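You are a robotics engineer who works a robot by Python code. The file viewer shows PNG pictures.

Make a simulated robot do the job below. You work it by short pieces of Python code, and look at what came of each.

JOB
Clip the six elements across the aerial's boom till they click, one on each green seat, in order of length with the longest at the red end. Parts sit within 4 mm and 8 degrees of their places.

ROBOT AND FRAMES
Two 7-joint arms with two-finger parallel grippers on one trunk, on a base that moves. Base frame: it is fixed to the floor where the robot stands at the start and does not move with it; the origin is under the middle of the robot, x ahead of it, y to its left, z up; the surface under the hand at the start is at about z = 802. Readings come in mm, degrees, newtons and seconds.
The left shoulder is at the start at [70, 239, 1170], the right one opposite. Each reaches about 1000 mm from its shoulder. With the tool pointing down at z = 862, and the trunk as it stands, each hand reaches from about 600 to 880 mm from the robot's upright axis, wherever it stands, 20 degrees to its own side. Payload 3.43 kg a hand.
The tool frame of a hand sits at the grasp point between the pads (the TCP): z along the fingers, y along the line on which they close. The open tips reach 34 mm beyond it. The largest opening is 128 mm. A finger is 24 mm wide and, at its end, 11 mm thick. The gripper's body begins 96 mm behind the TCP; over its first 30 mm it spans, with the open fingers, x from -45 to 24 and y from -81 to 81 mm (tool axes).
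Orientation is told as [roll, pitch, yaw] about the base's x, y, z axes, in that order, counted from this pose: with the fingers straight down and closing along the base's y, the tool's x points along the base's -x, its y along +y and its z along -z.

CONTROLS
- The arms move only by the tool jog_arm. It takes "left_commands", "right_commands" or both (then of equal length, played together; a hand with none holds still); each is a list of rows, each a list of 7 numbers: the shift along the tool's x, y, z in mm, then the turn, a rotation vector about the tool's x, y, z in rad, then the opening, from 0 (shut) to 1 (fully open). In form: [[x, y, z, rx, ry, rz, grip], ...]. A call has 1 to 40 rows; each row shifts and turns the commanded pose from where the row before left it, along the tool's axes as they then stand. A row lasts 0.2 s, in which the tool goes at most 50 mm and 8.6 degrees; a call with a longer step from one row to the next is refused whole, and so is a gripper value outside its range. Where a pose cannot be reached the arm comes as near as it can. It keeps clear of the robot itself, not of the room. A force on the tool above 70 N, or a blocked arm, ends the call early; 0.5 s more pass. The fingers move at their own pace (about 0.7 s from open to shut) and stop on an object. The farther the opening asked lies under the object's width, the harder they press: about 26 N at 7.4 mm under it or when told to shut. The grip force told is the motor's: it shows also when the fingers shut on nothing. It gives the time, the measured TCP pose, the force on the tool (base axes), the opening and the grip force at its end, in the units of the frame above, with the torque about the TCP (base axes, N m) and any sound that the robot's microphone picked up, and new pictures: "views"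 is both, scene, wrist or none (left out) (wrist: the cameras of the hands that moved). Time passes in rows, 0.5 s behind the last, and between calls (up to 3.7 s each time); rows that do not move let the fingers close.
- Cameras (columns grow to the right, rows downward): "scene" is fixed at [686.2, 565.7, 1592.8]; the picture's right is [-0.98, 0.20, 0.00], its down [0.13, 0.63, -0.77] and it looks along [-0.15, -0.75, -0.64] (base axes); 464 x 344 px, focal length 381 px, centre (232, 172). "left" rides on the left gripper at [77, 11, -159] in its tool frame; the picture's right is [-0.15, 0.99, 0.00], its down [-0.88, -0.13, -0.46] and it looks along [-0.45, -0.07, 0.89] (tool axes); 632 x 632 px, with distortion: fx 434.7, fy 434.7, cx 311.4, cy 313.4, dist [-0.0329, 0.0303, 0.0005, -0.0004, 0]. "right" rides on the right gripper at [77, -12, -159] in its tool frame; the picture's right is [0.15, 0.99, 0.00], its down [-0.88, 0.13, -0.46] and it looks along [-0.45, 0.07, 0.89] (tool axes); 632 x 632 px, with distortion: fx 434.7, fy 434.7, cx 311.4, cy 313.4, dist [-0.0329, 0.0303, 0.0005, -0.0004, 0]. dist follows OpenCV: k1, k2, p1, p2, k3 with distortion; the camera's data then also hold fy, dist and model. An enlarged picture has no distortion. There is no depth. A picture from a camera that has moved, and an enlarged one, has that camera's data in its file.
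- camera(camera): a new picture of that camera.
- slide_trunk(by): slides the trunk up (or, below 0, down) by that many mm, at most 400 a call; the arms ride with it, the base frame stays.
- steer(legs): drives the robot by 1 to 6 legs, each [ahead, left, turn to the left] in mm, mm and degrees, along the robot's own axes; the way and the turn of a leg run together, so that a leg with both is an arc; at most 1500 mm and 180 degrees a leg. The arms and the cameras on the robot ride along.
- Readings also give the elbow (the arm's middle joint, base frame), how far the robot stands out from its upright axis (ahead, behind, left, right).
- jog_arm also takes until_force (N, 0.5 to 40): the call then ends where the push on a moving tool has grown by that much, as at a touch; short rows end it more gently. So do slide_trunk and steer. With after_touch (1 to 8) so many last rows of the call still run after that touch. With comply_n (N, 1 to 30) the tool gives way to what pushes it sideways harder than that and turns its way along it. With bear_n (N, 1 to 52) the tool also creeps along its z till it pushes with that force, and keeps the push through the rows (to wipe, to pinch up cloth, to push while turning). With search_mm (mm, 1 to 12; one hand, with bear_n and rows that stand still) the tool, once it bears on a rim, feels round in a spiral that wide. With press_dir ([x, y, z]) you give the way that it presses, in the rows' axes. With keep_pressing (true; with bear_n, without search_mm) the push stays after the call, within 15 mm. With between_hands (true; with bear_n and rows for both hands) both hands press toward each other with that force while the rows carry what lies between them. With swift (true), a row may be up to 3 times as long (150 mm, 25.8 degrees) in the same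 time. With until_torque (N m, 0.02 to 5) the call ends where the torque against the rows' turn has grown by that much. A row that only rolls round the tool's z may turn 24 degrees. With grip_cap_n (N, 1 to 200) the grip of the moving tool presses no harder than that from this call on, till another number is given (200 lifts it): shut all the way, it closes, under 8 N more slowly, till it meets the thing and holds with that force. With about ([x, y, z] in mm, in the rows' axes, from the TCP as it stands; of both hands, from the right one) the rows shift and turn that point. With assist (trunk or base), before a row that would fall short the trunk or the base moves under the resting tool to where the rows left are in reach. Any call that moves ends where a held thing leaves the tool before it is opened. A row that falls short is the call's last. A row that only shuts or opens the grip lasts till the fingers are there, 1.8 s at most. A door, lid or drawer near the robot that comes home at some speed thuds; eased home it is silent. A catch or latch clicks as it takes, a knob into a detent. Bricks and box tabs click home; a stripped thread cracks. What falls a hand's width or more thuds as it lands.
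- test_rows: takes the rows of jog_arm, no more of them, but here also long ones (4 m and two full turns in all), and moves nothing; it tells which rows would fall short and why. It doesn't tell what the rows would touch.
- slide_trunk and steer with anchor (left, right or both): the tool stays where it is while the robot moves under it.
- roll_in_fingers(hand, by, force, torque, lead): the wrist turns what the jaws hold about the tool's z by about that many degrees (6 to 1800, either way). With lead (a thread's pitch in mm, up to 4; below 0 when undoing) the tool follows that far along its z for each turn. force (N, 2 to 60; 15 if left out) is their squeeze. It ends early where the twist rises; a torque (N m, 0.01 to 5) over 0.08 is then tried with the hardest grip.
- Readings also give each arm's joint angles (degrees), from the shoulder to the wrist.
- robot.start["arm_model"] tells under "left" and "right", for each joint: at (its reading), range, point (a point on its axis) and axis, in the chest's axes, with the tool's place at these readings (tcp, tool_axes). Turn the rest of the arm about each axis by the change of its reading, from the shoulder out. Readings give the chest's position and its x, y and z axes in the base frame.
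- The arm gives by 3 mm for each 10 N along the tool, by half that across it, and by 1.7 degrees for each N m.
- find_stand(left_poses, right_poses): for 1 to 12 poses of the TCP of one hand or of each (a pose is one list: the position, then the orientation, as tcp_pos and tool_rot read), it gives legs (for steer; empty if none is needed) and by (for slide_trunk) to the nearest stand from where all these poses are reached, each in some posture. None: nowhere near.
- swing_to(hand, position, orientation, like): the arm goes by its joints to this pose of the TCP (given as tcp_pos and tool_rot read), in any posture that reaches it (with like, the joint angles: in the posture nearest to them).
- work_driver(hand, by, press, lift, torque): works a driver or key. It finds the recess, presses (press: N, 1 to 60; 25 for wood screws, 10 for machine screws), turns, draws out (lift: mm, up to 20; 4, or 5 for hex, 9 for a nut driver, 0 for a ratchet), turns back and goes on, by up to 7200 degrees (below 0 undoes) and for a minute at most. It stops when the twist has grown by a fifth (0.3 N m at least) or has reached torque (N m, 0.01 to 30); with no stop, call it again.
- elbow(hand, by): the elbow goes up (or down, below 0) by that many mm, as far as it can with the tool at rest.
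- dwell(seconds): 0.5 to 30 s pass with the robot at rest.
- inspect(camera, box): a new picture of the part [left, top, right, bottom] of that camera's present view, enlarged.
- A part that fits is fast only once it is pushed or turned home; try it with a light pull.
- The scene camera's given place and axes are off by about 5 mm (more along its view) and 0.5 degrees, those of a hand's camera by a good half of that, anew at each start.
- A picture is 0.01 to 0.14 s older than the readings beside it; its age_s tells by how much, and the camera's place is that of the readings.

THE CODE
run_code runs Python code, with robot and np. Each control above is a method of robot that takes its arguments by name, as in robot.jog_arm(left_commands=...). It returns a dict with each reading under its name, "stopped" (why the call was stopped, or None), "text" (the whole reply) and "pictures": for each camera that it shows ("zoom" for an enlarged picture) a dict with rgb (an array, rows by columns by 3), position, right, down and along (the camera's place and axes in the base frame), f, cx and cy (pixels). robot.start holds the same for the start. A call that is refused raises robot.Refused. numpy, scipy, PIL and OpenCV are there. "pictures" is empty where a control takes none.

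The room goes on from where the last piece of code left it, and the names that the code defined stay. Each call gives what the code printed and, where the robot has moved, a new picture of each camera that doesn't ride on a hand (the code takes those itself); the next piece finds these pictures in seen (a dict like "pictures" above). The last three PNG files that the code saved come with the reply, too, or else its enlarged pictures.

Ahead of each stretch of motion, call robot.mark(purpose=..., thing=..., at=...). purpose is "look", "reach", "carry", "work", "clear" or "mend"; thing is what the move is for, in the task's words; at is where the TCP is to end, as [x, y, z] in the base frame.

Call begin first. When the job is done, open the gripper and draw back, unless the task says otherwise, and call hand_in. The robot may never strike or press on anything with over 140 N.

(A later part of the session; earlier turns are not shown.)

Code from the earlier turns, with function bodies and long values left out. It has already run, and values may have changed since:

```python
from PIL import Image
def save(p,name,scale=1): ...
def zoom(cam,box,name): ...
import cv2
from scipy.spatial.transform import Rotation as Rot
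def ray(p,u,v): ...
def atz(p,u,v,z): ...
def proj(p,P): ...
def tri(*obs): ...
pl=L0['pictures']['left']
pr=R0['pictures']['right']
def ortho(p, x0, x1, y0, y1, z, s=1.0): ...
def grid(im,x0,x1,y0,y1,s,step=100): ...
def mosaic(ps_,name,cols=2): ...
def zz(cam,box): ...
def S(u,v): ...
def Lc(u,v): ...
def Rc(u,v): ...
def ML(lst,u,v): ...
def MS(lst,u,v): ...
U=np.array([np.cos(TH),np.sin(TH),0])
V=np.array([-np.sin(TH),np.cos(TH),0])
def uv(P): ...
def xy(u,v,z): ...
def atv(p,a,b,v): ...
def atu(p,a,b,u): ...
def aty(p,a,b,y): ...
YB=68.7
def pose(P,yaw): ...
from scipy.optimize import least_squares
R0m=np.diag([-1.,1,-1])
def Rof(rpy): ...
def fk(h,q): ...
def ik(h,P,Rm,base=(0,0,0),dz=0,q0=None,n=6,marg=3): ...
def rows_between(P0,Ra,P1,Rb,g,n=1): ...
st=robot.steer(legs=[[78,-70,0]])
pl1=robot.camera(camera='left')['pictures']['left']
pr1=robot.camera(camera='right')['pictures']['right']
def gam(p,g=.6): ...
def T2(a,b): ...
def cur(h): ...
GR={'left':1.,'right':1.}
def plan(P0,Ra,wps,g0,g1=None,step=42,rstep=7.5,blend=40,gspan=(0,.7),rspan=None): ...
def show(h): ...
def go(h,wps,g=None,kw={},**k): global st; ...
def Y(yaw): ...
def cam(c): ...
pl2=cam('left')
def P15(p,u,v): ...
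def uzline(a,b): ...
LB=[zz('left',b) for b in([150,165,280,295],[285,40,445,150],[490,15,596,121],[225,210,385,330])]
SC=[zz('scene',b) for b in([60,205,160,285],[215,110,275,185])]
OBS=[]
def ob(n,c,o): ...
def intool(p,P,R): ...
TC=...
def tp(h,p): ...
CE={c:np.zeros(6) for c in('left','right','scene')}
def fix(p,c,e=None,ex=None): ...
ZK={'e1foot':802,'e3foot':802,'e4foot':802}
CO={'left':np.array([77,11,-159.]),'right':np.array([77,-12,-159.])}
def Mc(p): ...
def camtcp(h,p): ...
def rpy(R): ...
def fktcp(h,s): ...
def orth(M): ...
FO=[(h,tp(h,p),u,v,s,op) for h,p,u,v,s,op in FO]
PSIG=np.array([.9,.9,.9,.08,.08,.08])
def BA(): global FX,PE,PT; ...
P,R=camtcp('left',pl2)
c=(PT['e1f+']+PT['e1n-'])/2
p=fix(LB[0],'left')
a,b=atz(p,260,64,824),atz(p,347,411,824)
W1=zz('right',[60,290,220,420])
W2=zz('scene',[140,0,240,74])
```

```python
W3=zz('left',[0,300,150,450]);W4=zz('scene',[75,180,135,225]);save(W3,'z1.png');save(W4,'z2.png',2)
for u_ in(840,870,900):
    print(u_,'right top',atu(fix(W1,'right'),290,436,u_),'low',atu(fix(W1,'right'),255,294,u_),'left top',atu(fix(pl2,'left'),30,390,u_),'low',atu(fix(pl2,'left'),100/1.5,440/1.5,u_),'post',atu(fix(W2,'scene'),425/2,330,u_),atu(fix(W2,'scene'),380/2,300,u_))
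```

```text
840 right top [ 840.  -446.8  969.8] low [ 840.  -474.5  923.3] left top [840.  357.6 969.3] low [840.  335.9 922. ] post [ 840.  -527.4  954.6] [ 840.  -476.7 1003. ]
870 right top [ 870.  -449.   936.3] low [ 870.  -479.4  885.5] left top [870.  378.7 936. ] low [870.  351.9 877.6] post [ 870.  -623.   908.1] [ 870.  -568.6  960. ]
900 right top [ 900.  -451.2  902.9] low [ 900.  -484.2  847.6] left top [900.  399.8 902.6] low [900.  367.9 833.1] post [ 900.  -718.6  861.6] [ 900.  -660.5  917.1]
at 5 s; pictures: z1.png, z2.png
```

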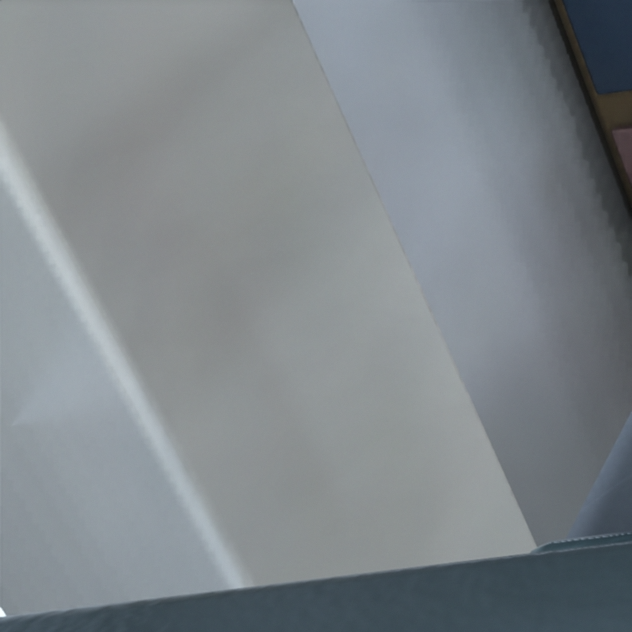

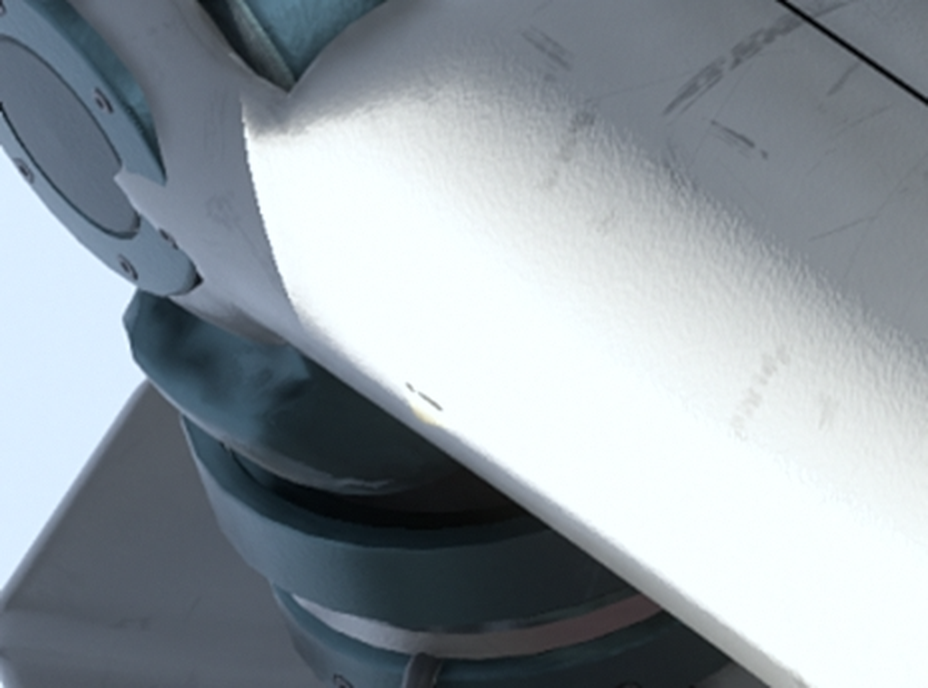

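```python
W4=zz('scene',[35,225,113,283]);W5=zz('left',[0,120,180,300])
Image.fromarray(cv2.resize(gam(W4,.9),None,fx=2,fy=2,interpolation=cv2.INTER_CUBIC)).save('z2.png')
def wallview(p,u_,v0=250,v1=450,z0=800,z1=1000,s=2):
    vs=v1-(np.arange((v1-v0)*s)+.5)/s;zs=z1-(np.arange((z1-z0)*s)+.5)/s
    Zz,Vv=np.meshgrid(zs,vs,indexing='ij');P=u_*U+Vv.reshape(-1,1)*V+Zz.reshape(-1,1)*[0,0,1]
    q=(proj(p,P)-.5).reshape(Zz.shape+(2,)).astype(np.float32)
    return cv2.remap(np.asarray(p['rgb']).astype(np.uint8),q[...,0],q[...,1],cv2.INTER_LINEAR)
W6=zz('left',[0,130,320,450])
def enh(im):
    g=cv2.cvtColor(im,cv2.COLOR_RGB2GRAY).astype(np.float32);g=cv2.GaussianBlur(g,(0,0),1.5)
    return cv2.cvtColor(np.clip(128+14*(g-cv2.medianBlur(g.astype(np.uint8),41)),0,255).astype(np.uint8),cv2.COLOR_GRAY2RGB)
ims=[wallview(fix(p,c),u_) for p,c in((W4,'scene'),(W6,'left')) for u_ in(835,860,885)]
mosaic(ims,'z1.png',3);mosaic([enh(i) for i in ims],'z3.png',3)
```

```text
at 5 s; pictures: z2.png, z1.png, z3.png
```

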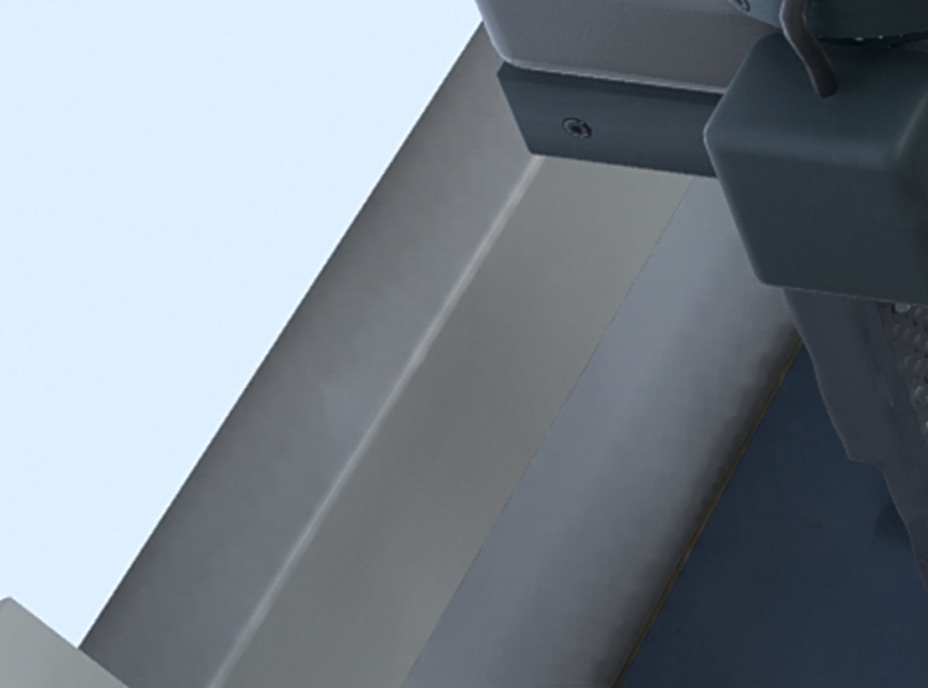

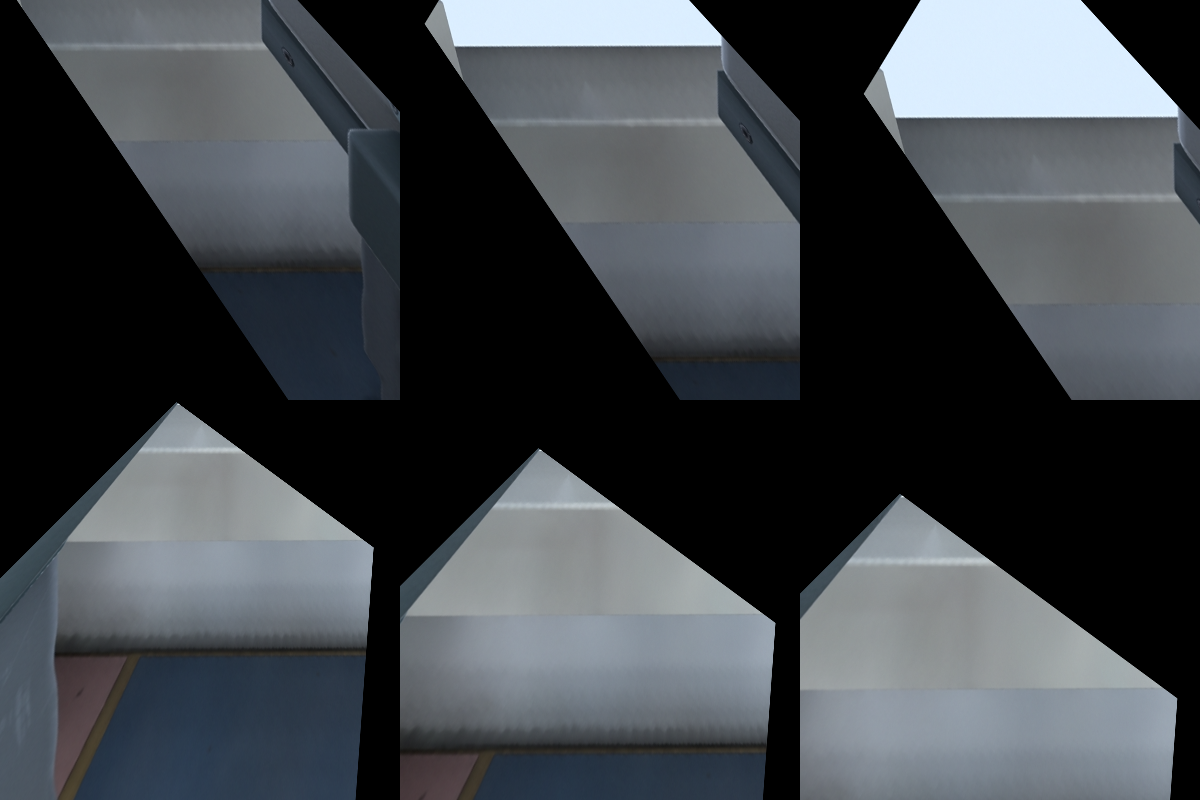

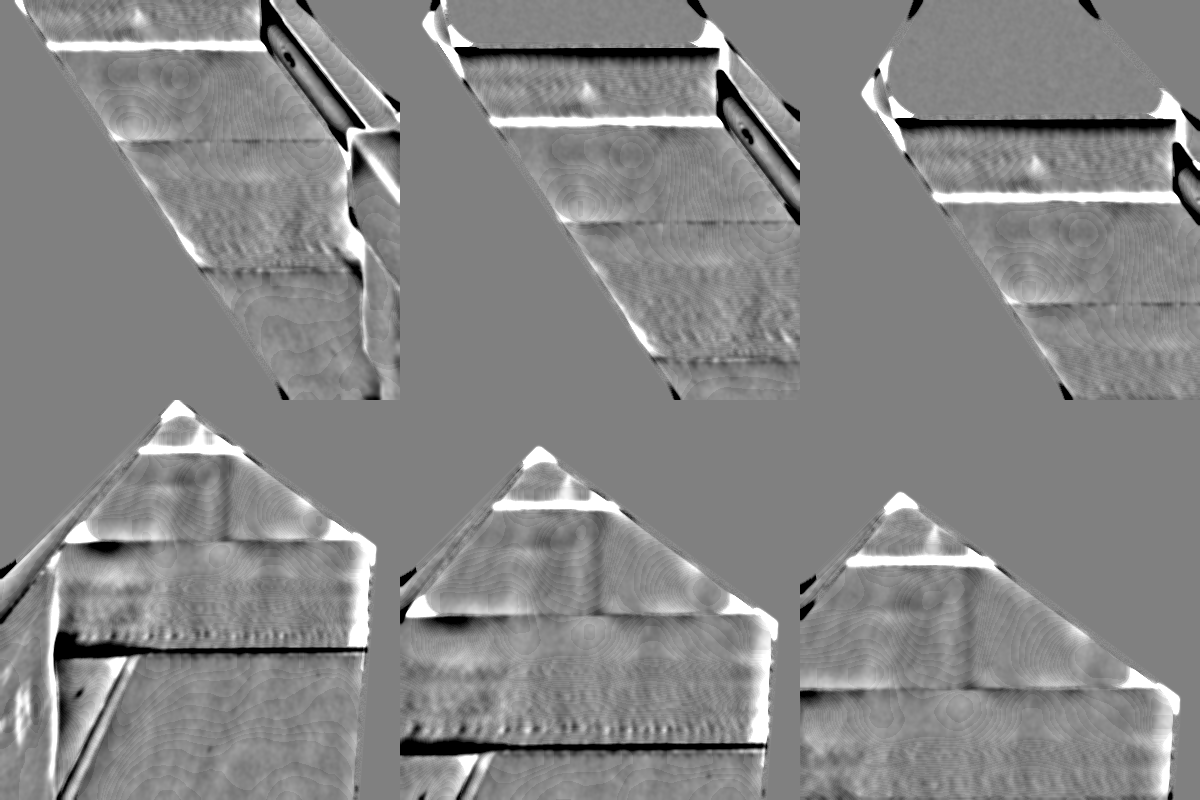

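```python
Pt,Rt=camtcp('left',pl2)
def ontool(p,u,v,ax,val,Pt,Rt):
    o,d=ray(p,u,v);o=Rt.T@(o-Pt);d=Rt.T@d;return o+d*(val-o[ax])/d[ax]
p=fix(SC[0],'scene')
for q in[(152,140),(178,215),(200,283),(770,355)]: print(q,[ontool(p,q[0]/2,q[1]/2,0,x,Pt,Rt) for x in(-20,-24)])
p=fix(pl2,'left');print(ontool(p,932/1.5,560/1.5,2,-96,Pt,Rt),ontool(p,947/1.5,570/1.5,2,-96,Pt,Rt))
def lean(yaw,a): # top of the tool leans toward the robot, about the rod
    R=Y(yaw);return Rot.from_rotvec(-np.radians(a)*V).as_matrix()@R
R1=lean(68.5,8);print(np.round(R1,2).tolist(),uv(R1[:,2]*100))
G1=xy(786.3,369.8,821.5)-34*R1[:,2]
print(uv(G1),uv(G1+R1@[0,-66,-96]),uv(G1+R1@[0,-68,-112]),uv(G1+R1@[0,-38,-96]),uv(G1+R1@[0,32,34]))
```

```text
(152, 140) [array([ -20. ,  -67. , -135.1]), array([ -24. ,  -63.5, -140. ])]
(178, 215) [array([ -20. ,  -68.1, -111.6]), array([ -24. ,  -64.5, -116.7])]
(200, 283) [array([-20. , -69.5, -89.3]), array([-24. , -65.9, -94.7])]
(770, 355) [array([-20. ,  60.1, -90.8]), array([-24. ,  62.4, -96.1])]
[ 21.7  64.6 -96. ] [ 19.9  66.7 -96. ]
[[-0.37, -0.92, 0.13], [-0.93, 0.36, -0.05], [-0.0, -0.14, -0.99]] [ 13.9   0.  -99. ]
[781.6 369.8 855.2] [833.6 369.8 959.4] [833.3 369.8 975.5] [805.8 369.8 955.5] [754.6 369.8 817. ]
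at 5 s; pictures: none, as the robot has not moved
```

```python
def cur(h):
    P,R=camtcp(h,cam(h));P2,R2=np.array(st[h+'_tcp_pos'],float),Rof(st[h+'_tool_rot'])
    return .65*P+.35*P2,Rot.from_matrix([R,R2]).mean().as_matrix()
def mark(p,t,P): robot.mark(purpose=p,thing=t,at=[round(float(a),1) for a in P])
mark('reach','shortest element',G1)
go('left',[(G1-28*R1[:,2],R1)],step=30)
pl3=cam('left');save(pl3,'l.png',1.5);print(uv(camtcp('left',pl3)[0]),uv(G1-28*R1[:,2]))
LC=[zz('left',[225,100,385,260]),zz('left',[225,190,385,350])];mosaic([gam(p,.7) for p in LC],'z1.png')
SD=[zz('scene',[20,210,160,330]),zz('scene',[75,272,145,324])]
def smos(L,n): mosaic([cv2.resize(gam(p,.7),None,fx=2,fy=2,interpolation=cv2.INTER_CUBIC) for p in L],n,min(2,len(L)))
smos(SD,'z2.png')
```

```text
{'stopped': None, 'clock': 7.2, 'left_tcp_pos': [857.2, 61.2, 882.9], 'left_tool_rot': [-8.2, 0.1, 68.7], 'left_force': [0.2, 0.1, 0.0], 'left_wrist_torque': [0.01, 0.02, 0.04], 'left_opening': 41.1, 'left_finger_force': 0.1, 'left_joint angles': [84.2, 20.1, -87.0, 64.2, 81.6, -80.8, 112.8], 'left_elbow': [559.3, 286.0, 1129.6], "left joints allow a turn about the tool's z of": [280.0, -60.0], 'chest position': [81.6, -72.5, 1169.9]} uv [775.1 371.1 882.9]
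  >> left joints allow a turn about the tool's z of: [280.0, -60.0]
[775.1 370.4 881.8] [777.7 369.8 882.9]
at 7 s; pictures: scene, l.png, z1.png, z2.png
```

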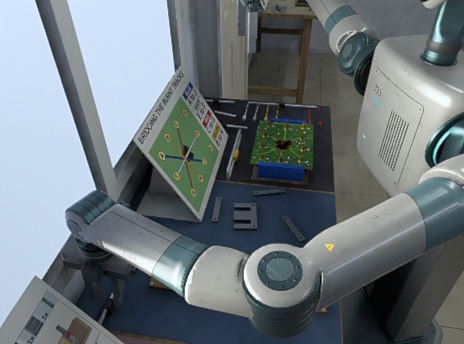

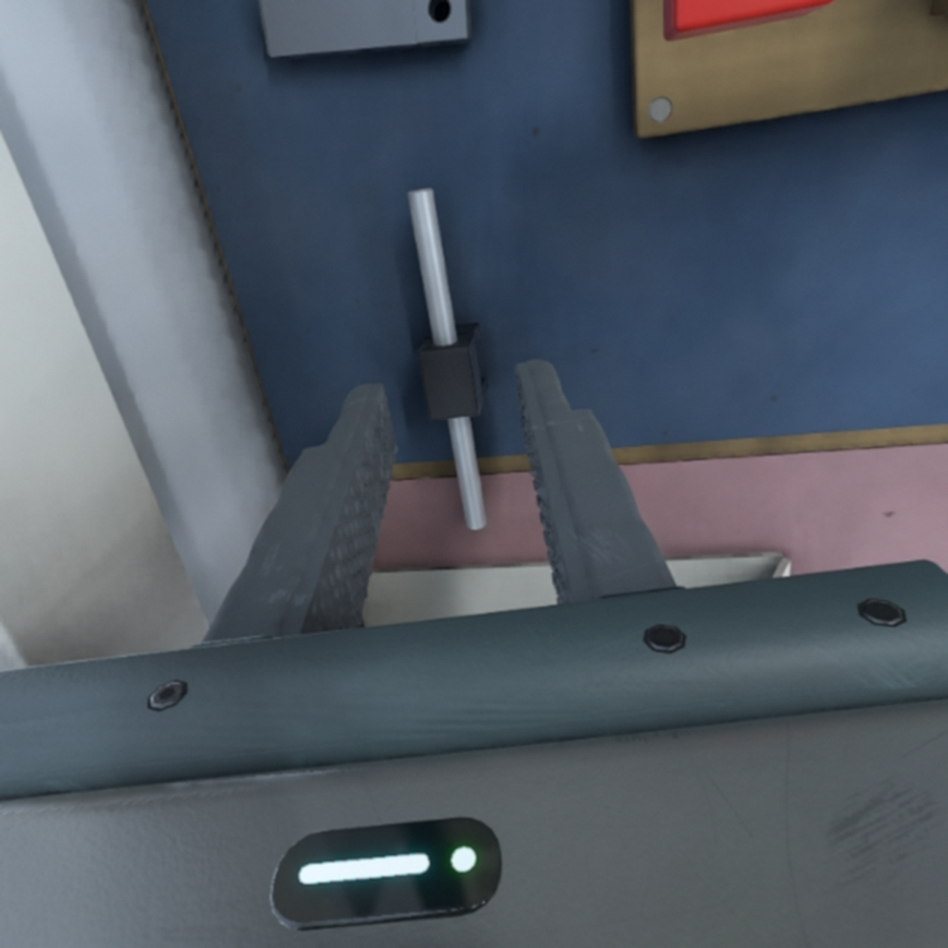

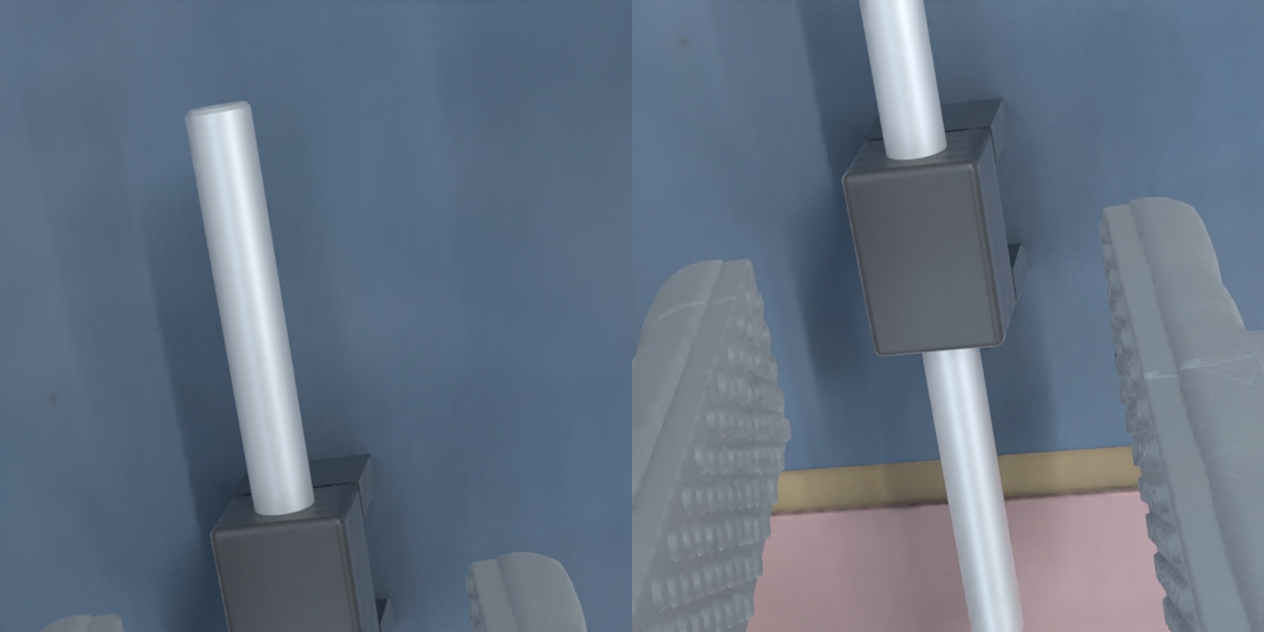

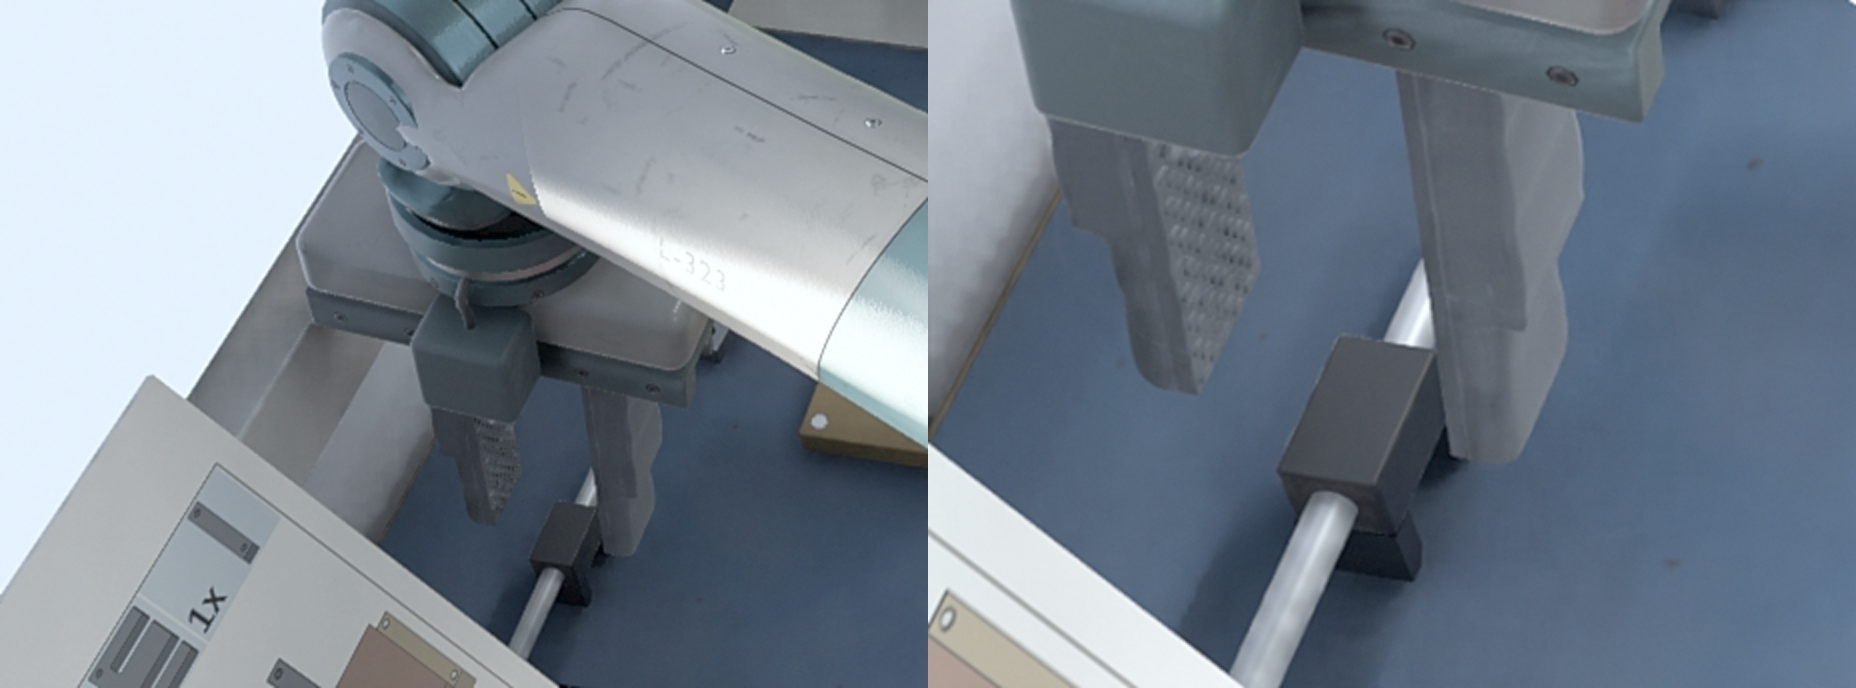

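```python
for n,q in[('e1f-',(843,177)),('e1n-',(976,163)),('e1f+',(877,356)),('e1n+',(1003,345)),('e1foot',(1003,98)),('e1bot',(992,126)),('e1end',(218,108)),('tipA',(751,260))]: ob(n,'left',ML(LC,*q))
ob('screw2','left',P15(pl3,660,108));ob('E2b','left',P15(pl3,440,10));ob('e1bot','left',ML(LB,419,389))
ob('e1n+','scene',MS(SD,1379,486));ob('e1bot','scene',MS(SD,1455,399));ob('tipA','scene',MS(SD,1260,268))
BA()
Pt,Rt=camtcp('left',pl3)
for n in('e1end','e1f+','e1f-','e1n-','e1n+','e1bot','e1foot','tipA'):print(n,uv(PT[n]),Rt.T@(PT[n]-Pt))
p=fix(LC[1],'left');zf=PT['e1foot'][2];print('feet',uv(atz(p,1003-632,98,zf)),uv(atz(p,1025-632,244,zf)),uv(atz(p,1027-632,262,zf)),'len',np.linalg.norm(atz(fix(pl3,'left'),421/1.5,191/1.5,824)-atz(fix(pl3,'left'),477/1.5,526/1.5,824)))
print(PE)
print('frame',uzline(P15(fix(pl3,'left'),12,650),P15(fix(pl2,'left'),45,580)),uzline(P15(fix(pl3,'left'),100,390),(fix(W3,'left'),410,260)))
```

```text
left [3.16, 1.91, -1.59, 0.03, 0.18, 0.07]
right [-0.11, 0.81, 0.8, -0.11, -0.1, -0.02]
scene [-0.31, 1.33, 8.18, -0.22, -0.09, 0.43]
finger [11.   0.5] cost 55.40967341364638 dof 141
e1end [785.8 307.2 823. ] [63.1 -2.4 59.9]
e1f+ [794.2 382.2 830.1] [-11.9 -11.7  53.8]
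e1f- [794.5 356.8 829.8] [ 13.5 -11.9  54.3]
e1n- [776.7 356.7 830.2] [13.5  5.7 51.4]
e1n+ [776.7 382.  830.1] [-11.7   5.7  51.3]
e1bot [776.7 356.5 814.6] [13.7  7.9 66.8]
e1foot [776.8 356.2 801.1] [14.   9.7 80.2]
tipA [801.7 359.4 851.9] [ 10.9 -22.1  33.4]
feet [775.9 356.1 801.1] [775.6 378.  801.1] [775.7 380.8 801.1] len 123.96413927277537
{('left', 437, -89, 1207): array([-0.1, -0. , -0.5,  0. ,  0. ,  0. ]), ('left', 514, -158, 1207): array([-0.7,  0. , -0.3,  0. , -0.1, -0. ]), ('left', 763, -14, 1109): array([ 0.8,  0.2,  1. , -0. ,  0.1, -0. ]), ('left', 798, 2, 1038): array([-0.7,  0.3, -0.4, -0. , -0. , -0. ]), ('right', 253, -515, 1324): array([ 0.4, -0. ,  0.5, -0. , -0. ,  0. ]), ('right', 329, -586, 1325): array([-0.4,  0.1,  0. , -0. , -0. , -0. ])}
frame [846.5 961.2] [840.9 920.2]
at 7 s; pictures: none, as the robot has not moved
```

```python
def jog(h,rows,**kw):
    global st
    rows=[[float(a) for a in r] for r in rows]
    st=robot.jog_arm(**{h+'_commands':rows},**kw);GR[h]=rows[-1][6];show(h)
jog('left',[[.45,-.65,10,0,0,0,.29],[.45,-.65,10,0,0,0,.26],[0,0,8.7,0,0,0,.24]],until_force=6)
if st['stopped'] is None:
    jog('left',[[0,0,0,0,0,0,0]])
LD=[zz('left',[225,100,385,260]),zz('left',[225,190,385,350])];mosaic([gam(p,.7) for p in LD],'z1.png')
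SE=[zz('scene',[20,210,160,330]),zz('scene',[75,272,145,324])];smos(SE,'z2.png')
```

```text
{'stopped': None, 'clock': 9.0, 'left_tcp_pos': [861.9, 58.0, 855.8], 'left_tool_rot': [-8.3, 0.0, 68.7], 'left_force': [0.1, 0.0, -0.2], 'left_wrist_torque': [0.0, 0.0, 0.01], 'left_opening': 29.6, 'left_finger_force': 0.0, 'left_joint angles': [82.0, 19.1, -87.2, 62.2, 80.1, -78.8, 112.1], 'left_elbow': [560.5, 278.4, 1116.1], "left joints allow a turn about the tool's z of": [280.0, -60.0], 'chest position': [81.7, -72.6, 1169.9]} uv [780.7 369.9 855.8]
  >> left joints allow a turn about the tool's z of: [280.0, -60.0]
{'stopped': None, 'clock': 9.8, 'left_tcp_pos': [861.5, 57.6, 856.2], 'left_tool_rot': [-8.3, 0.0, 68.7], 'left_force': [0.4, -0.1, 0.5], 'left_mean force': [0.11, -0.29, 0.63], 'left_wrist_torque': [-0.04, 0.01, 0.01], 'left_opening': 17.0, 'left_finger_force': 25.9, 'left_joint angles': [82.0, 19.1, -87.2, 62.2, 80.1, -78.8, 112.2], 'left_elbow': [560.5, 278.4, 1116.1], "left joints allow a turn about the tool's z of": [280.0, -60.0], 'chest position': [81.7, -72.7, 1169.9]} uv [780.4 369.3 856.2]
  >> left joints allow a turn about the tool's z of: [280.0, -60.0]
at 10 s; pictures: scene, z1.png, z2.png
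```

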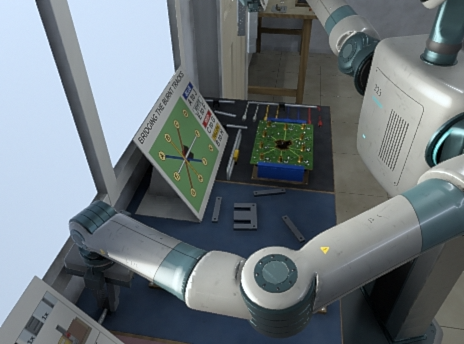

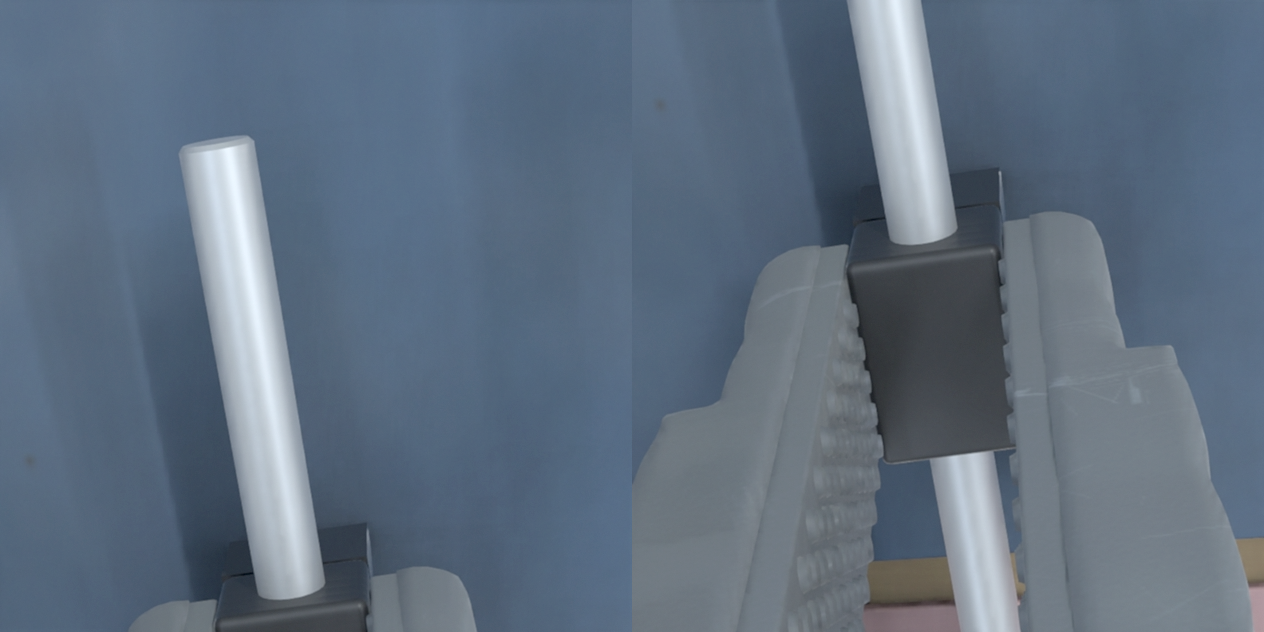

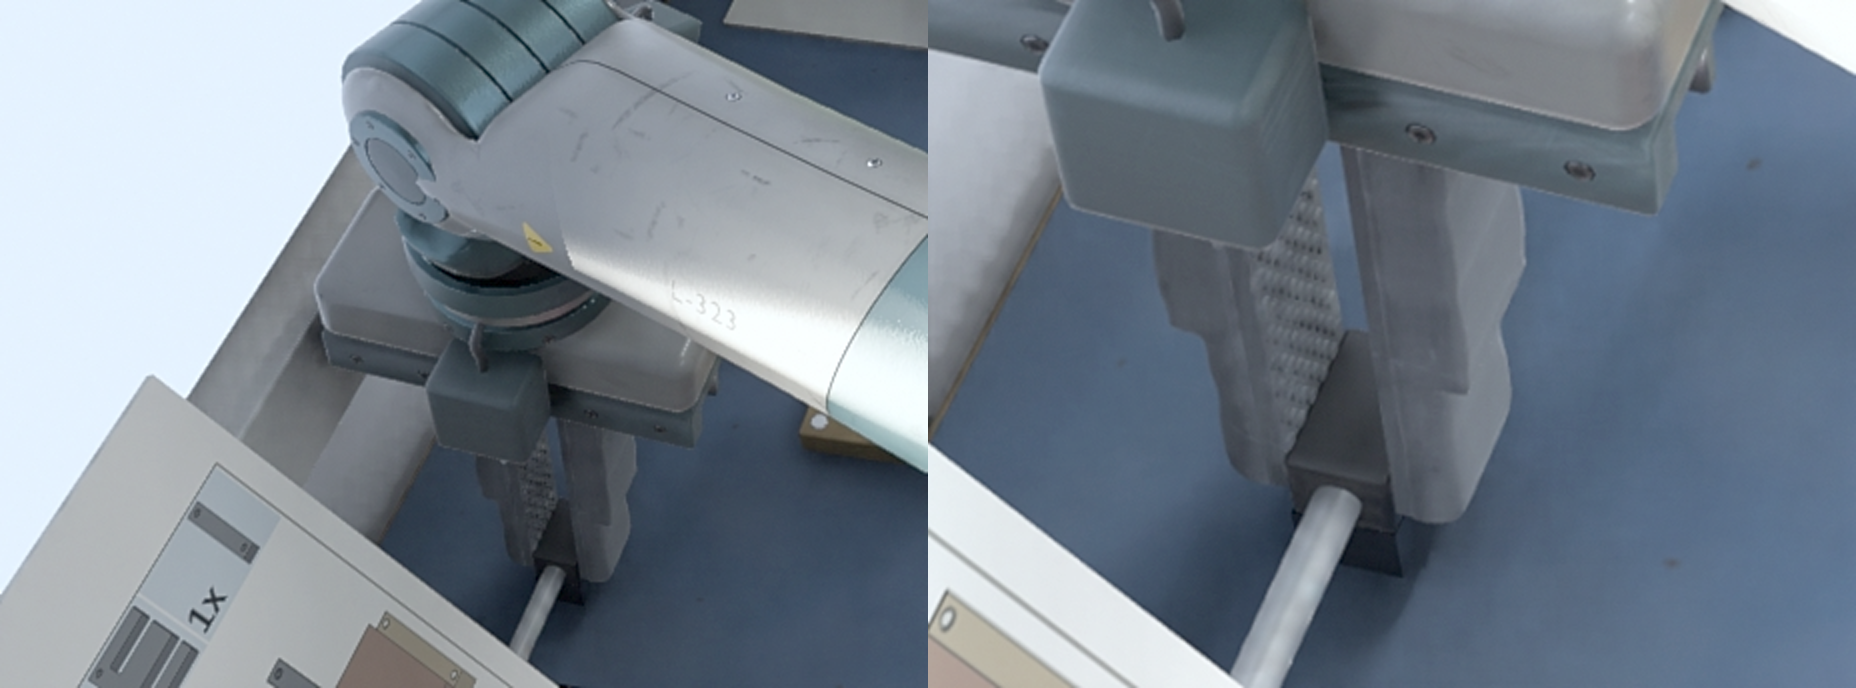

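```python
def fitpose(obs,x0=(0,0,24,0,0,0),sig=(50,50,50,30,30,30),R0=np.eye(3)):
    x0=np.array(x0,float)
    def f(x):
        R=R0@Rot.from_rotvec(np.radians(x[3:])).as_matrix()
        return np.r_[np.concatenate([(proj(p,x[:3]+R@np.array(m,float))[0]-[u,v])/1.5 for m,p,u,v in obs]),(x-x0)/sig]
    s=least_squares(f,x0);sd=np.sqrt(np.diag(np.linalg.inv(s.jac.T@s.jac)))
    print('pose',s.x,'sd',sd,'res',np.round(1.5*s.fun[:-6]).astype(int).tolist());return s.x
def TL(h,L): return [fix(tp(h,p),h) for p in L]
a,b=12.65,8.9
Pt,Rt=cur('left');Lt=TL('left',LD);Ss=[intool(fix(p,'scene'),Pt,Rt) for p in SE]
o1=[((a,-b,0),*ML(Lt,847,269)),((a,b,0),*ML(Lt,1000,250)),((-a,-b,0),*ML(Lt,885,464)),((a,b,15.5),*ML(Lt,1002,202)),((a,-b,15.5),*ML(Lt,853,223)),((a,b,29),*ML(Lt,999,168)),((62,0,7.3),*ML(Lt,217,144))]
o2=[((-a,-b,0),*MS(Ss,1286,460)),((-a,b,0),*MS(Ss,1384,486)),((-a,b,29),*MS(Ss,1402,577)),((-a,b,15.5),*MS(Ss,1395,533))]
H1=fitpose(o1);H1=fitpose(o1+o2)
mark('carry','shortest element',Pt+[0,0,190])
st=robot.slide_trunk(by=190);show('left');show('right')
```

```text
pose [-0.7  0.1 22.7 -0.7  1.4 -0.1] sd [0.2 0.1 0.5 0.4 0.4 0.2] res [-1, 1, 1, -2, -1, 1, -2, 0, 2, 0, 0, -1, 0, 1]
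pose [-0.5  0.1 22.2 -0.6  1.2 -0. ] sd [0.1 0.1 0.3 0.4 0.4 0.2] res [-2, 1, 1, -2, -2, 2, -2, 1, 1, 0, 0, 0, 1, -1, -1, 2, 2, 1, 2, -2, 1, 1]
{'stopped': 'the held thing left the tool; the commanded pose is now the measured one', 'clock': 11.4, 'left_tcp_pos': [862.2, 56.3, 922.2], 'left_tool_rot': [-8.1, -0.2, 68.7], 'left_force': [0.1, -0.3, 0.0], 'left_wrist_torque': [0.05, -0.01, 0.02], 'left_opening': 0.0, 'left_finger_force': 20.2, 'left_joint angles': [82.4, 19.0, -87.5, 62.2, 80.5, -78.9, 112.2], 'left_elbow': [555.8, 278.7, 1181.9], 'chest position': [83.1, -74.2, 1234.4]} uv [781.6 368.4 922.2]
  >> stopped: the held thing left the tool; the commanded pose is now the measured one
{'stopped': 'the held thing left the tool; the commanded pose is now the measured one', 'clock': 11.4, 'right_tcp_pos': [409.2, -576.1, 1231.7], 'right_tool_rot': [0.1, 0.3, 0.1], 'right_force': [0.8, 1.0, 1.1], 'right_wrist_torque': [-0.01, 0.03, 0.01], 'right_opening': 127.9, 'right_finger_force': 0.1, 'right_joint angles': [24.7, 100.9, 9.5, 121.9, -61.5, 112.6, -143.8], 'right_elbow': [136.1, -729.1, 1325.4], 'chest position': [83.1, -74.2, 1234.4]} uv [ 591.9 -386.  1231.7]
  >> stopped: the held thing left the tool; the commanded pose is now the measured one
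at 12 s; pictures: scene
```

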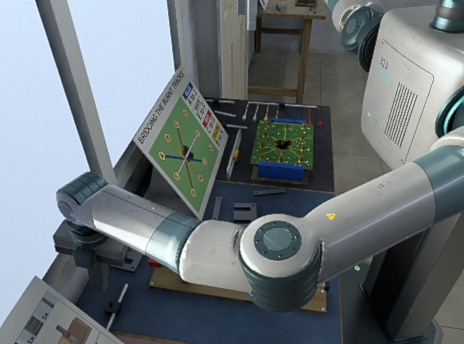

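```python
print(st['text'])
pl4=cam('left');save(pl4,'l.png',1.5)
LE=[zz('left',[215,80,375,240]),zz('left',[225,170,385,330])];mosaic([gam(p,.7) for p in LE],'z1.png')
SF=[zz('scene',[20,210,160,330]),zz('scene',[75,275,145,327])];smos(SF,'z2.png')
```

```text
clock: 11.4
left_tcp_pos: [862.2, 56.3, 922.2]
left_tool_rot: [-8.1, -0.2, 68.7]
left_force: [0.1, -0.3, 0.0]
left_wrist_torque: [0.05, -0.01, 0.02]
left_opening: 0.0
left_finger_force: 20.2
left_joint angles: [82.4, 19.0, -87.5, 62.2, 80.5, -78.9, 112.2]
left_elbow: [555.8, 278.7, 1181.9]
right_tcp_pos: [409.2, -576.1, 1231.7]
right_tool_rot: [0.1, 0.3, 0.1]
right_force: [0.8, 1.0, 1.1]
right_wrist_torque: [-0.01, 0.03, 0.01]
right_opening: 127.9
right_finger_force: 0.1
right_joint angles: [24.7, 100.9, 9.5, 121.9, -61.5, 112.6, -143.8]
right_elbow: [136.1, -729.1, 1325.4]
trunk travel left (down, up): [-712.0, 228.0]
robot x, y, heading: [74.8, -73.2, -0.0]
stands out: [841.0, 299.0, 421.0, 742.0]
chest position: [83.1, -74.2, 1234.4]
chest axes: [[1.0, 0.0, -0.0045], [0.0, 1.0, 0.0024], [0.0045, -0.0024, 1.0]]
stopped: the held thing left the tool; the commanded pose is now the measured one
at 12 s; pictures: l.png, z1.png, z2.png
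```

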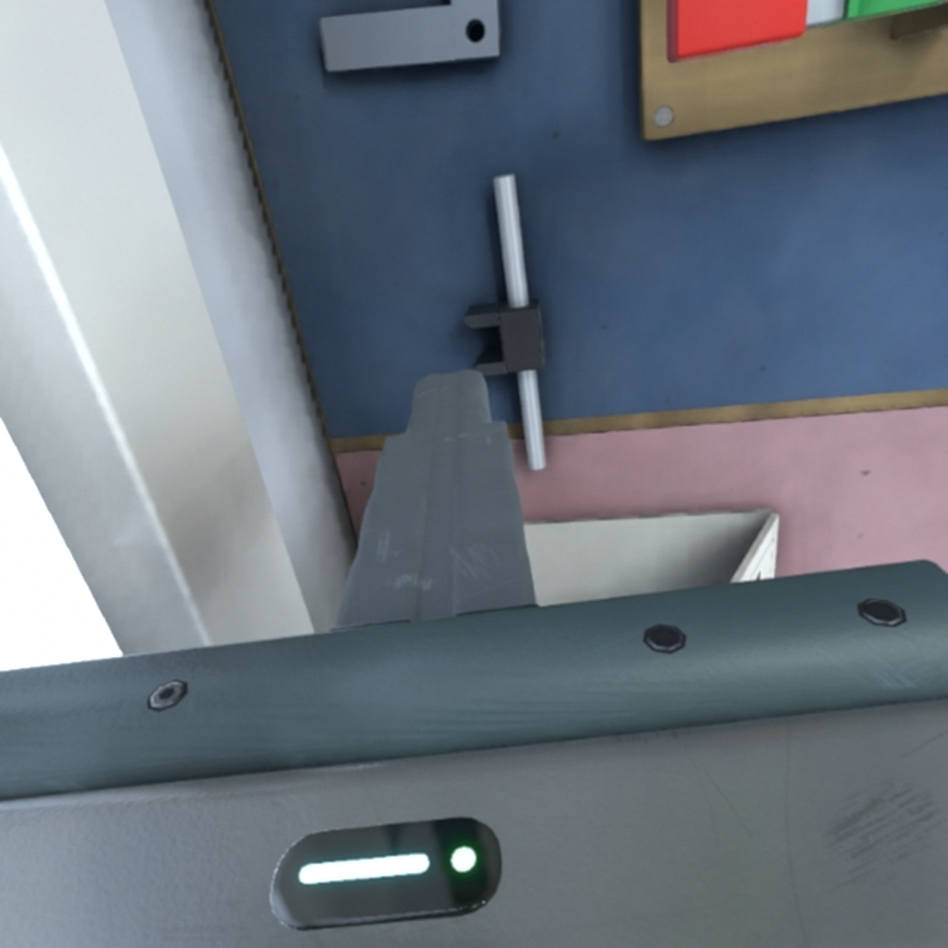

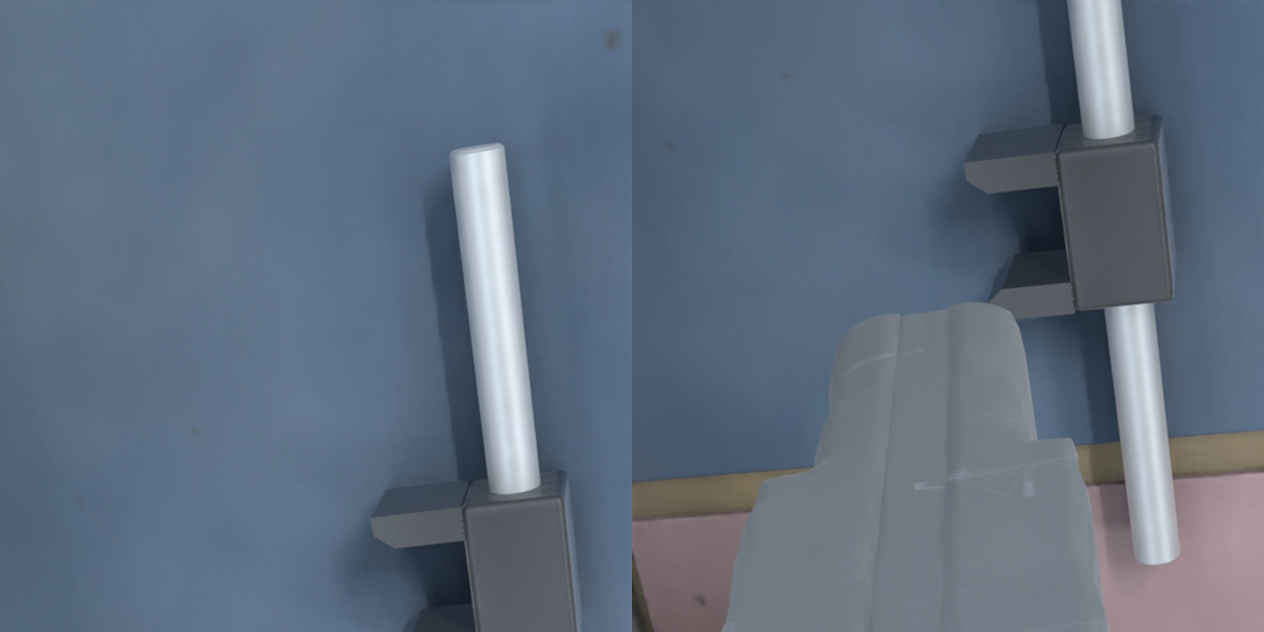

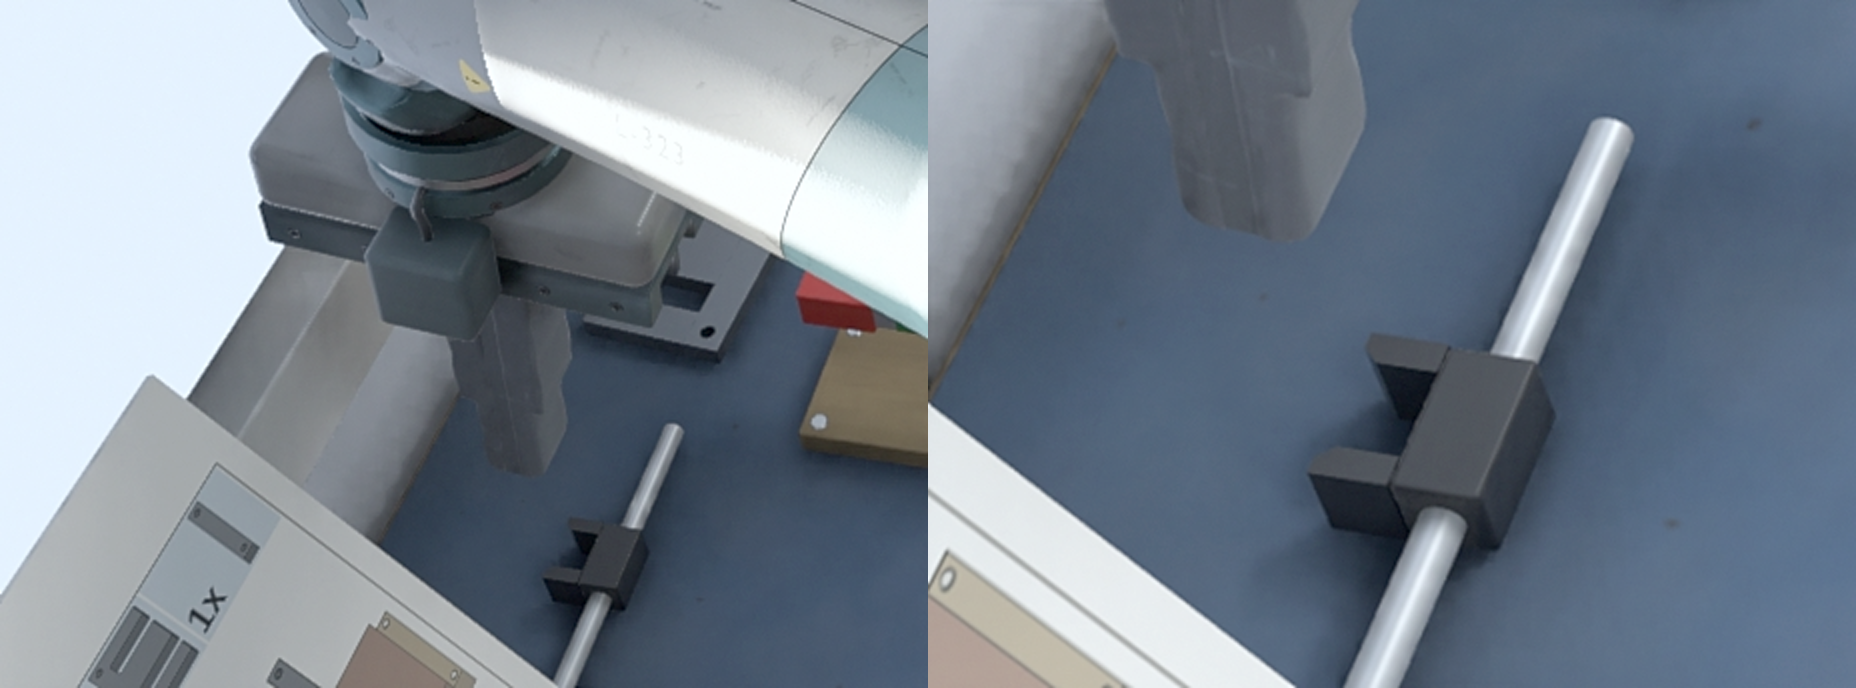

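```python
Lw=[fix(p,'left') for p in LE];Sw=[fix(p,'scene') for p in SF]
RE=np.array([-V,[0,0,-1.],U]).T
o=[((a,-b,0),*ML(Lw,1158,140)),((-a,-b,0),*ML(Lw,1173,301)),((a,-b,15.5),*ML(Lw,1057,150)),((-a,-b,15.5),*ML(Lw,1076,311)),((a,-b,29),*ML(Lw,965,162)),((a,b,29),*ML(Lw,980,134)),((a,b,0),*ML(Lw,1157,115)),((62,0,7.5),*ML(Lw,477,149)),((-62,0,7.5),*ML(Lw,1157,556)),
((a,-b,0),*MS(Sw,1538,361)),((-a,-b,0),*MS(Sw,1478,501)),((-a,-b,15.5),*MS(Sw,1391,487)),((a,-b,15.5),*MS(Sw,1450,347)),((a,-b,29),*MS(Sw,1373,333)),((-a,-b,29),*MS(Sw,1308,473)),((-a,b,29),*MS(Sw,1333,527)),((-a,b,0),*MS(Sw,1498,550))]
E=fitpose(o,x0=[*xy(750,370,810),0,0,0],R0=RE,sig=(50,50,50,1,1,30));print(uv(E[:3]))
REl=RE@Rot.from_rotvec(np.radians(E[3:])).as_matrix()
E=fitpose(o,x0=[*xy(750,370,810),0,0,0],R0=RE,sig=(50,50,50,.1,30,.1));print(uv(E[:3]));REl=RE@Rot.from_rotvec(np.radians(E[3:])).as_matrix()
for q in[(965,162),(966,180),(987,193),(1058,186),(1071,283),(1003,289),(1074,313),(1056,152),(1158,140),(1173,301)]: print(q,REl.T@(atz(*ML(Lw,*q),E[2]+b)-E[:3]))
def grasp_el(gam_,t0=15,n0=18):
    g=np.radians(gam_);n=np.array([0,-np.sin(g),np.cos(g)]);t=np.array([0,np.cos(g),np.sin(g)])
    x=-n;y=np.cross(t,x);return np.array([0,0,7.7])+n0*n+(t0-34)*t,np.array([x,y,t]).T
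SEAT=[xy(364.9+59.85*i,271.3+.19*i,874.8+.15*i) for i in range(6)]
RS=Y(YB)
for gm in(45,52):
    Pg,Rg=grasp_el(gm);PG,RG=E[:3]+REl@Pg,REl@Rg;PP,RP=SEAT[0]+[0,0,15.5]+RS@Pg,RS@Rg
    print(gm,uv(PG),rpy(RG),'cam',uv(PG+RG@[100,11,-150]),'place',uv(PP),rpy(RP),uv(100*RP[:,2]))
    for dz in(62,150):
        print(dz,ik('left',PG,RG,(78,-71,0),dz,q0=st['left_joint angles'],n=1),ik('left',PP,RP,(78,-71,0),dz,q0=st['left_joint angles'],n=1),sep='\n   ')
```

```text
pose [844.7  65.2 810.7   1.3  -0.3   0.5] sd [0.1 0.1 0.3 0.4 0.1 0.4] res [-1, -1, 1, -2, -1, 2, 0, -1, 4, 1, 2, 1, 3, -2, 1, -2, 2, -1, -3, 1, -3, -1, -4, -2, -3, 0, -2, 1, -1, -1, -3, 0, -4, 3]
[762.  370.3 810.7]
pose [844.6  65.2 811.    0.1  -0.3   0. ] sd [0.1 0.1 0.2 0.1 0.1 0.1] res [-1, 1, 0, -1, -2, 2, -1, -1, 3, 1, 3, 0, 4, -3, 1, -2, 2, -2, -4, 0, -4, -2, -4, -2, -3, 0, -3, 1, -1, -1, -2, 1, -3, 2]
[761.9 370.2 811. ]
(965, 162) [12.8 -8.9 29.5]
(966, 180) [10.  -8.9 29.8]
(987, 193) [ 7.6 -8.9 26.8]
(1058, 186) [ 7.5 -8.9 15.7]
(1071, 283) [-8.2 -8.9 15.7]
(1003, 289) [-8.  -8.9 26.6]
(1074, 313) [-13.2  -8.9  15.8]
(1056, 152) [12.7 -8.9 15.4]
(1158, 140) [12.7 -8.9 -0.2]
(1173, 301) [-12.8  -8.9   0. ]
45 [768.9 370.2 837.2] [0.04, -45.06, -21.18] cam [592.  380.1 872.4] place [391.1 271.4 883.3] [-0.0, 45.0, -21.3] [-70.7  -0.2 -70.7]
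62
   (np.float64(0.0019862447820132266), array([ 64.6,  33.8, -85.7,  89.1,  34.6, -46.2,  51.8]), array([ 487.2,  380.2, 1073.6]))
   (np.float64(0.005391081919603585), array([  84.3,   28.8, -111.8,  105.8,  115.4,  -94.3,   52.9]), array([ 535. ,  348.7, 1181.7]))
150
   (np.float64(0.0031928738513139665), array([ 61.2,  30.2, -92.4,  79.3,  27.7, -36.4,  58.3]), array([ 486.6,  355.9, 1132.6]))
   (np.float64(0.005645522944322833), array([  74. ,   27.1, -110.7,   98. ,  106.7,  -93.5,   49.4]), array([ 525. ,  336.8, 1200.2]))
52 [765.7 370.2 836.9] [0.05, -52.06, -21.19] cam [585.9 380.1 850.3] place [390.8 271.4 886.5] [-0.0, 38.0, -21.3] [-61.6  -0.2 -78.8]
62
   (np.float64(0.007274646208517052), array([ 63.9,  35.6, -89. ,  91.6,  21.7, -41.3,  63.2]), array([ 478.3,  391.7, 1070.6]))
   (np.float64(0.007284995185499861), array([  83.4,   31.9, -107.5,  111.4,  109.4,  -93.1,   56.9]), array([ 524.4,  369. , 1178.5]))
150
   (np.float64(0.005948254055544803), array([ 55.5,  31.6, -87.1,  81.1,  13.6, -33.9,  64.8]), array([ 464.1,  365.4, 1104.9]))
   (np.float64(0.008444936484842895), array([  73.3,   30.3, -107.3,  104.3,  100.4,  -91.6,   53.4]), array([ 514.6,  358.3, 1200.1]))
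at 12 s; pictures: none, as the robot has not moved
```

```python
Pg,Rg=grasp_el(45);PG,RG=E[:3]+REl@Pg,REl@Rg
mark('mend','shortest element',PG)
go('left',[(PG-42*RG[:,2],RG)],g=.35)
pl5=cam('left');save(pl5,'l.png',1.5)
LF=[zz('left',[215,160,375,320])];mosaic([gam(p,.7) for p in LF],'z1.png',1)
SG=[zz('scene',[40,200,220,340]),zz('scene',[85,272,155,324])];smos(SG,'z2.png')
```

```text
{'stopped': None, 'clock': 15.2, 'left_tcp_pos': [822.1, 75.0, 869.8], 'left_tool_rot': [0.1, -45.2, -21.4], 'left_force': [0.5, -0.2, 0.3], 'left_wrist_torque': [0.01, 0.0, 0.03], 'left_opening': 44.0, 'left_finger_force': 0.0, 'left_joint angles': [80.0, 37.6, -105.7, 98.8, 32.8, -43.4, 69.8], 'left_elbow': [499.2, 404.8, 1163.2], "left joints allow a turn about the tool's z of": [290.0, -190.0], 'chest position': [80.6, -72.9, 1230.6]} uv [737.4 371.1 869.8]
  >> left joints allow a turn about the tool's z of: [290.0, -190.0]
at 15 s; pictures: scene, l.png, z1.png, z2.png
```

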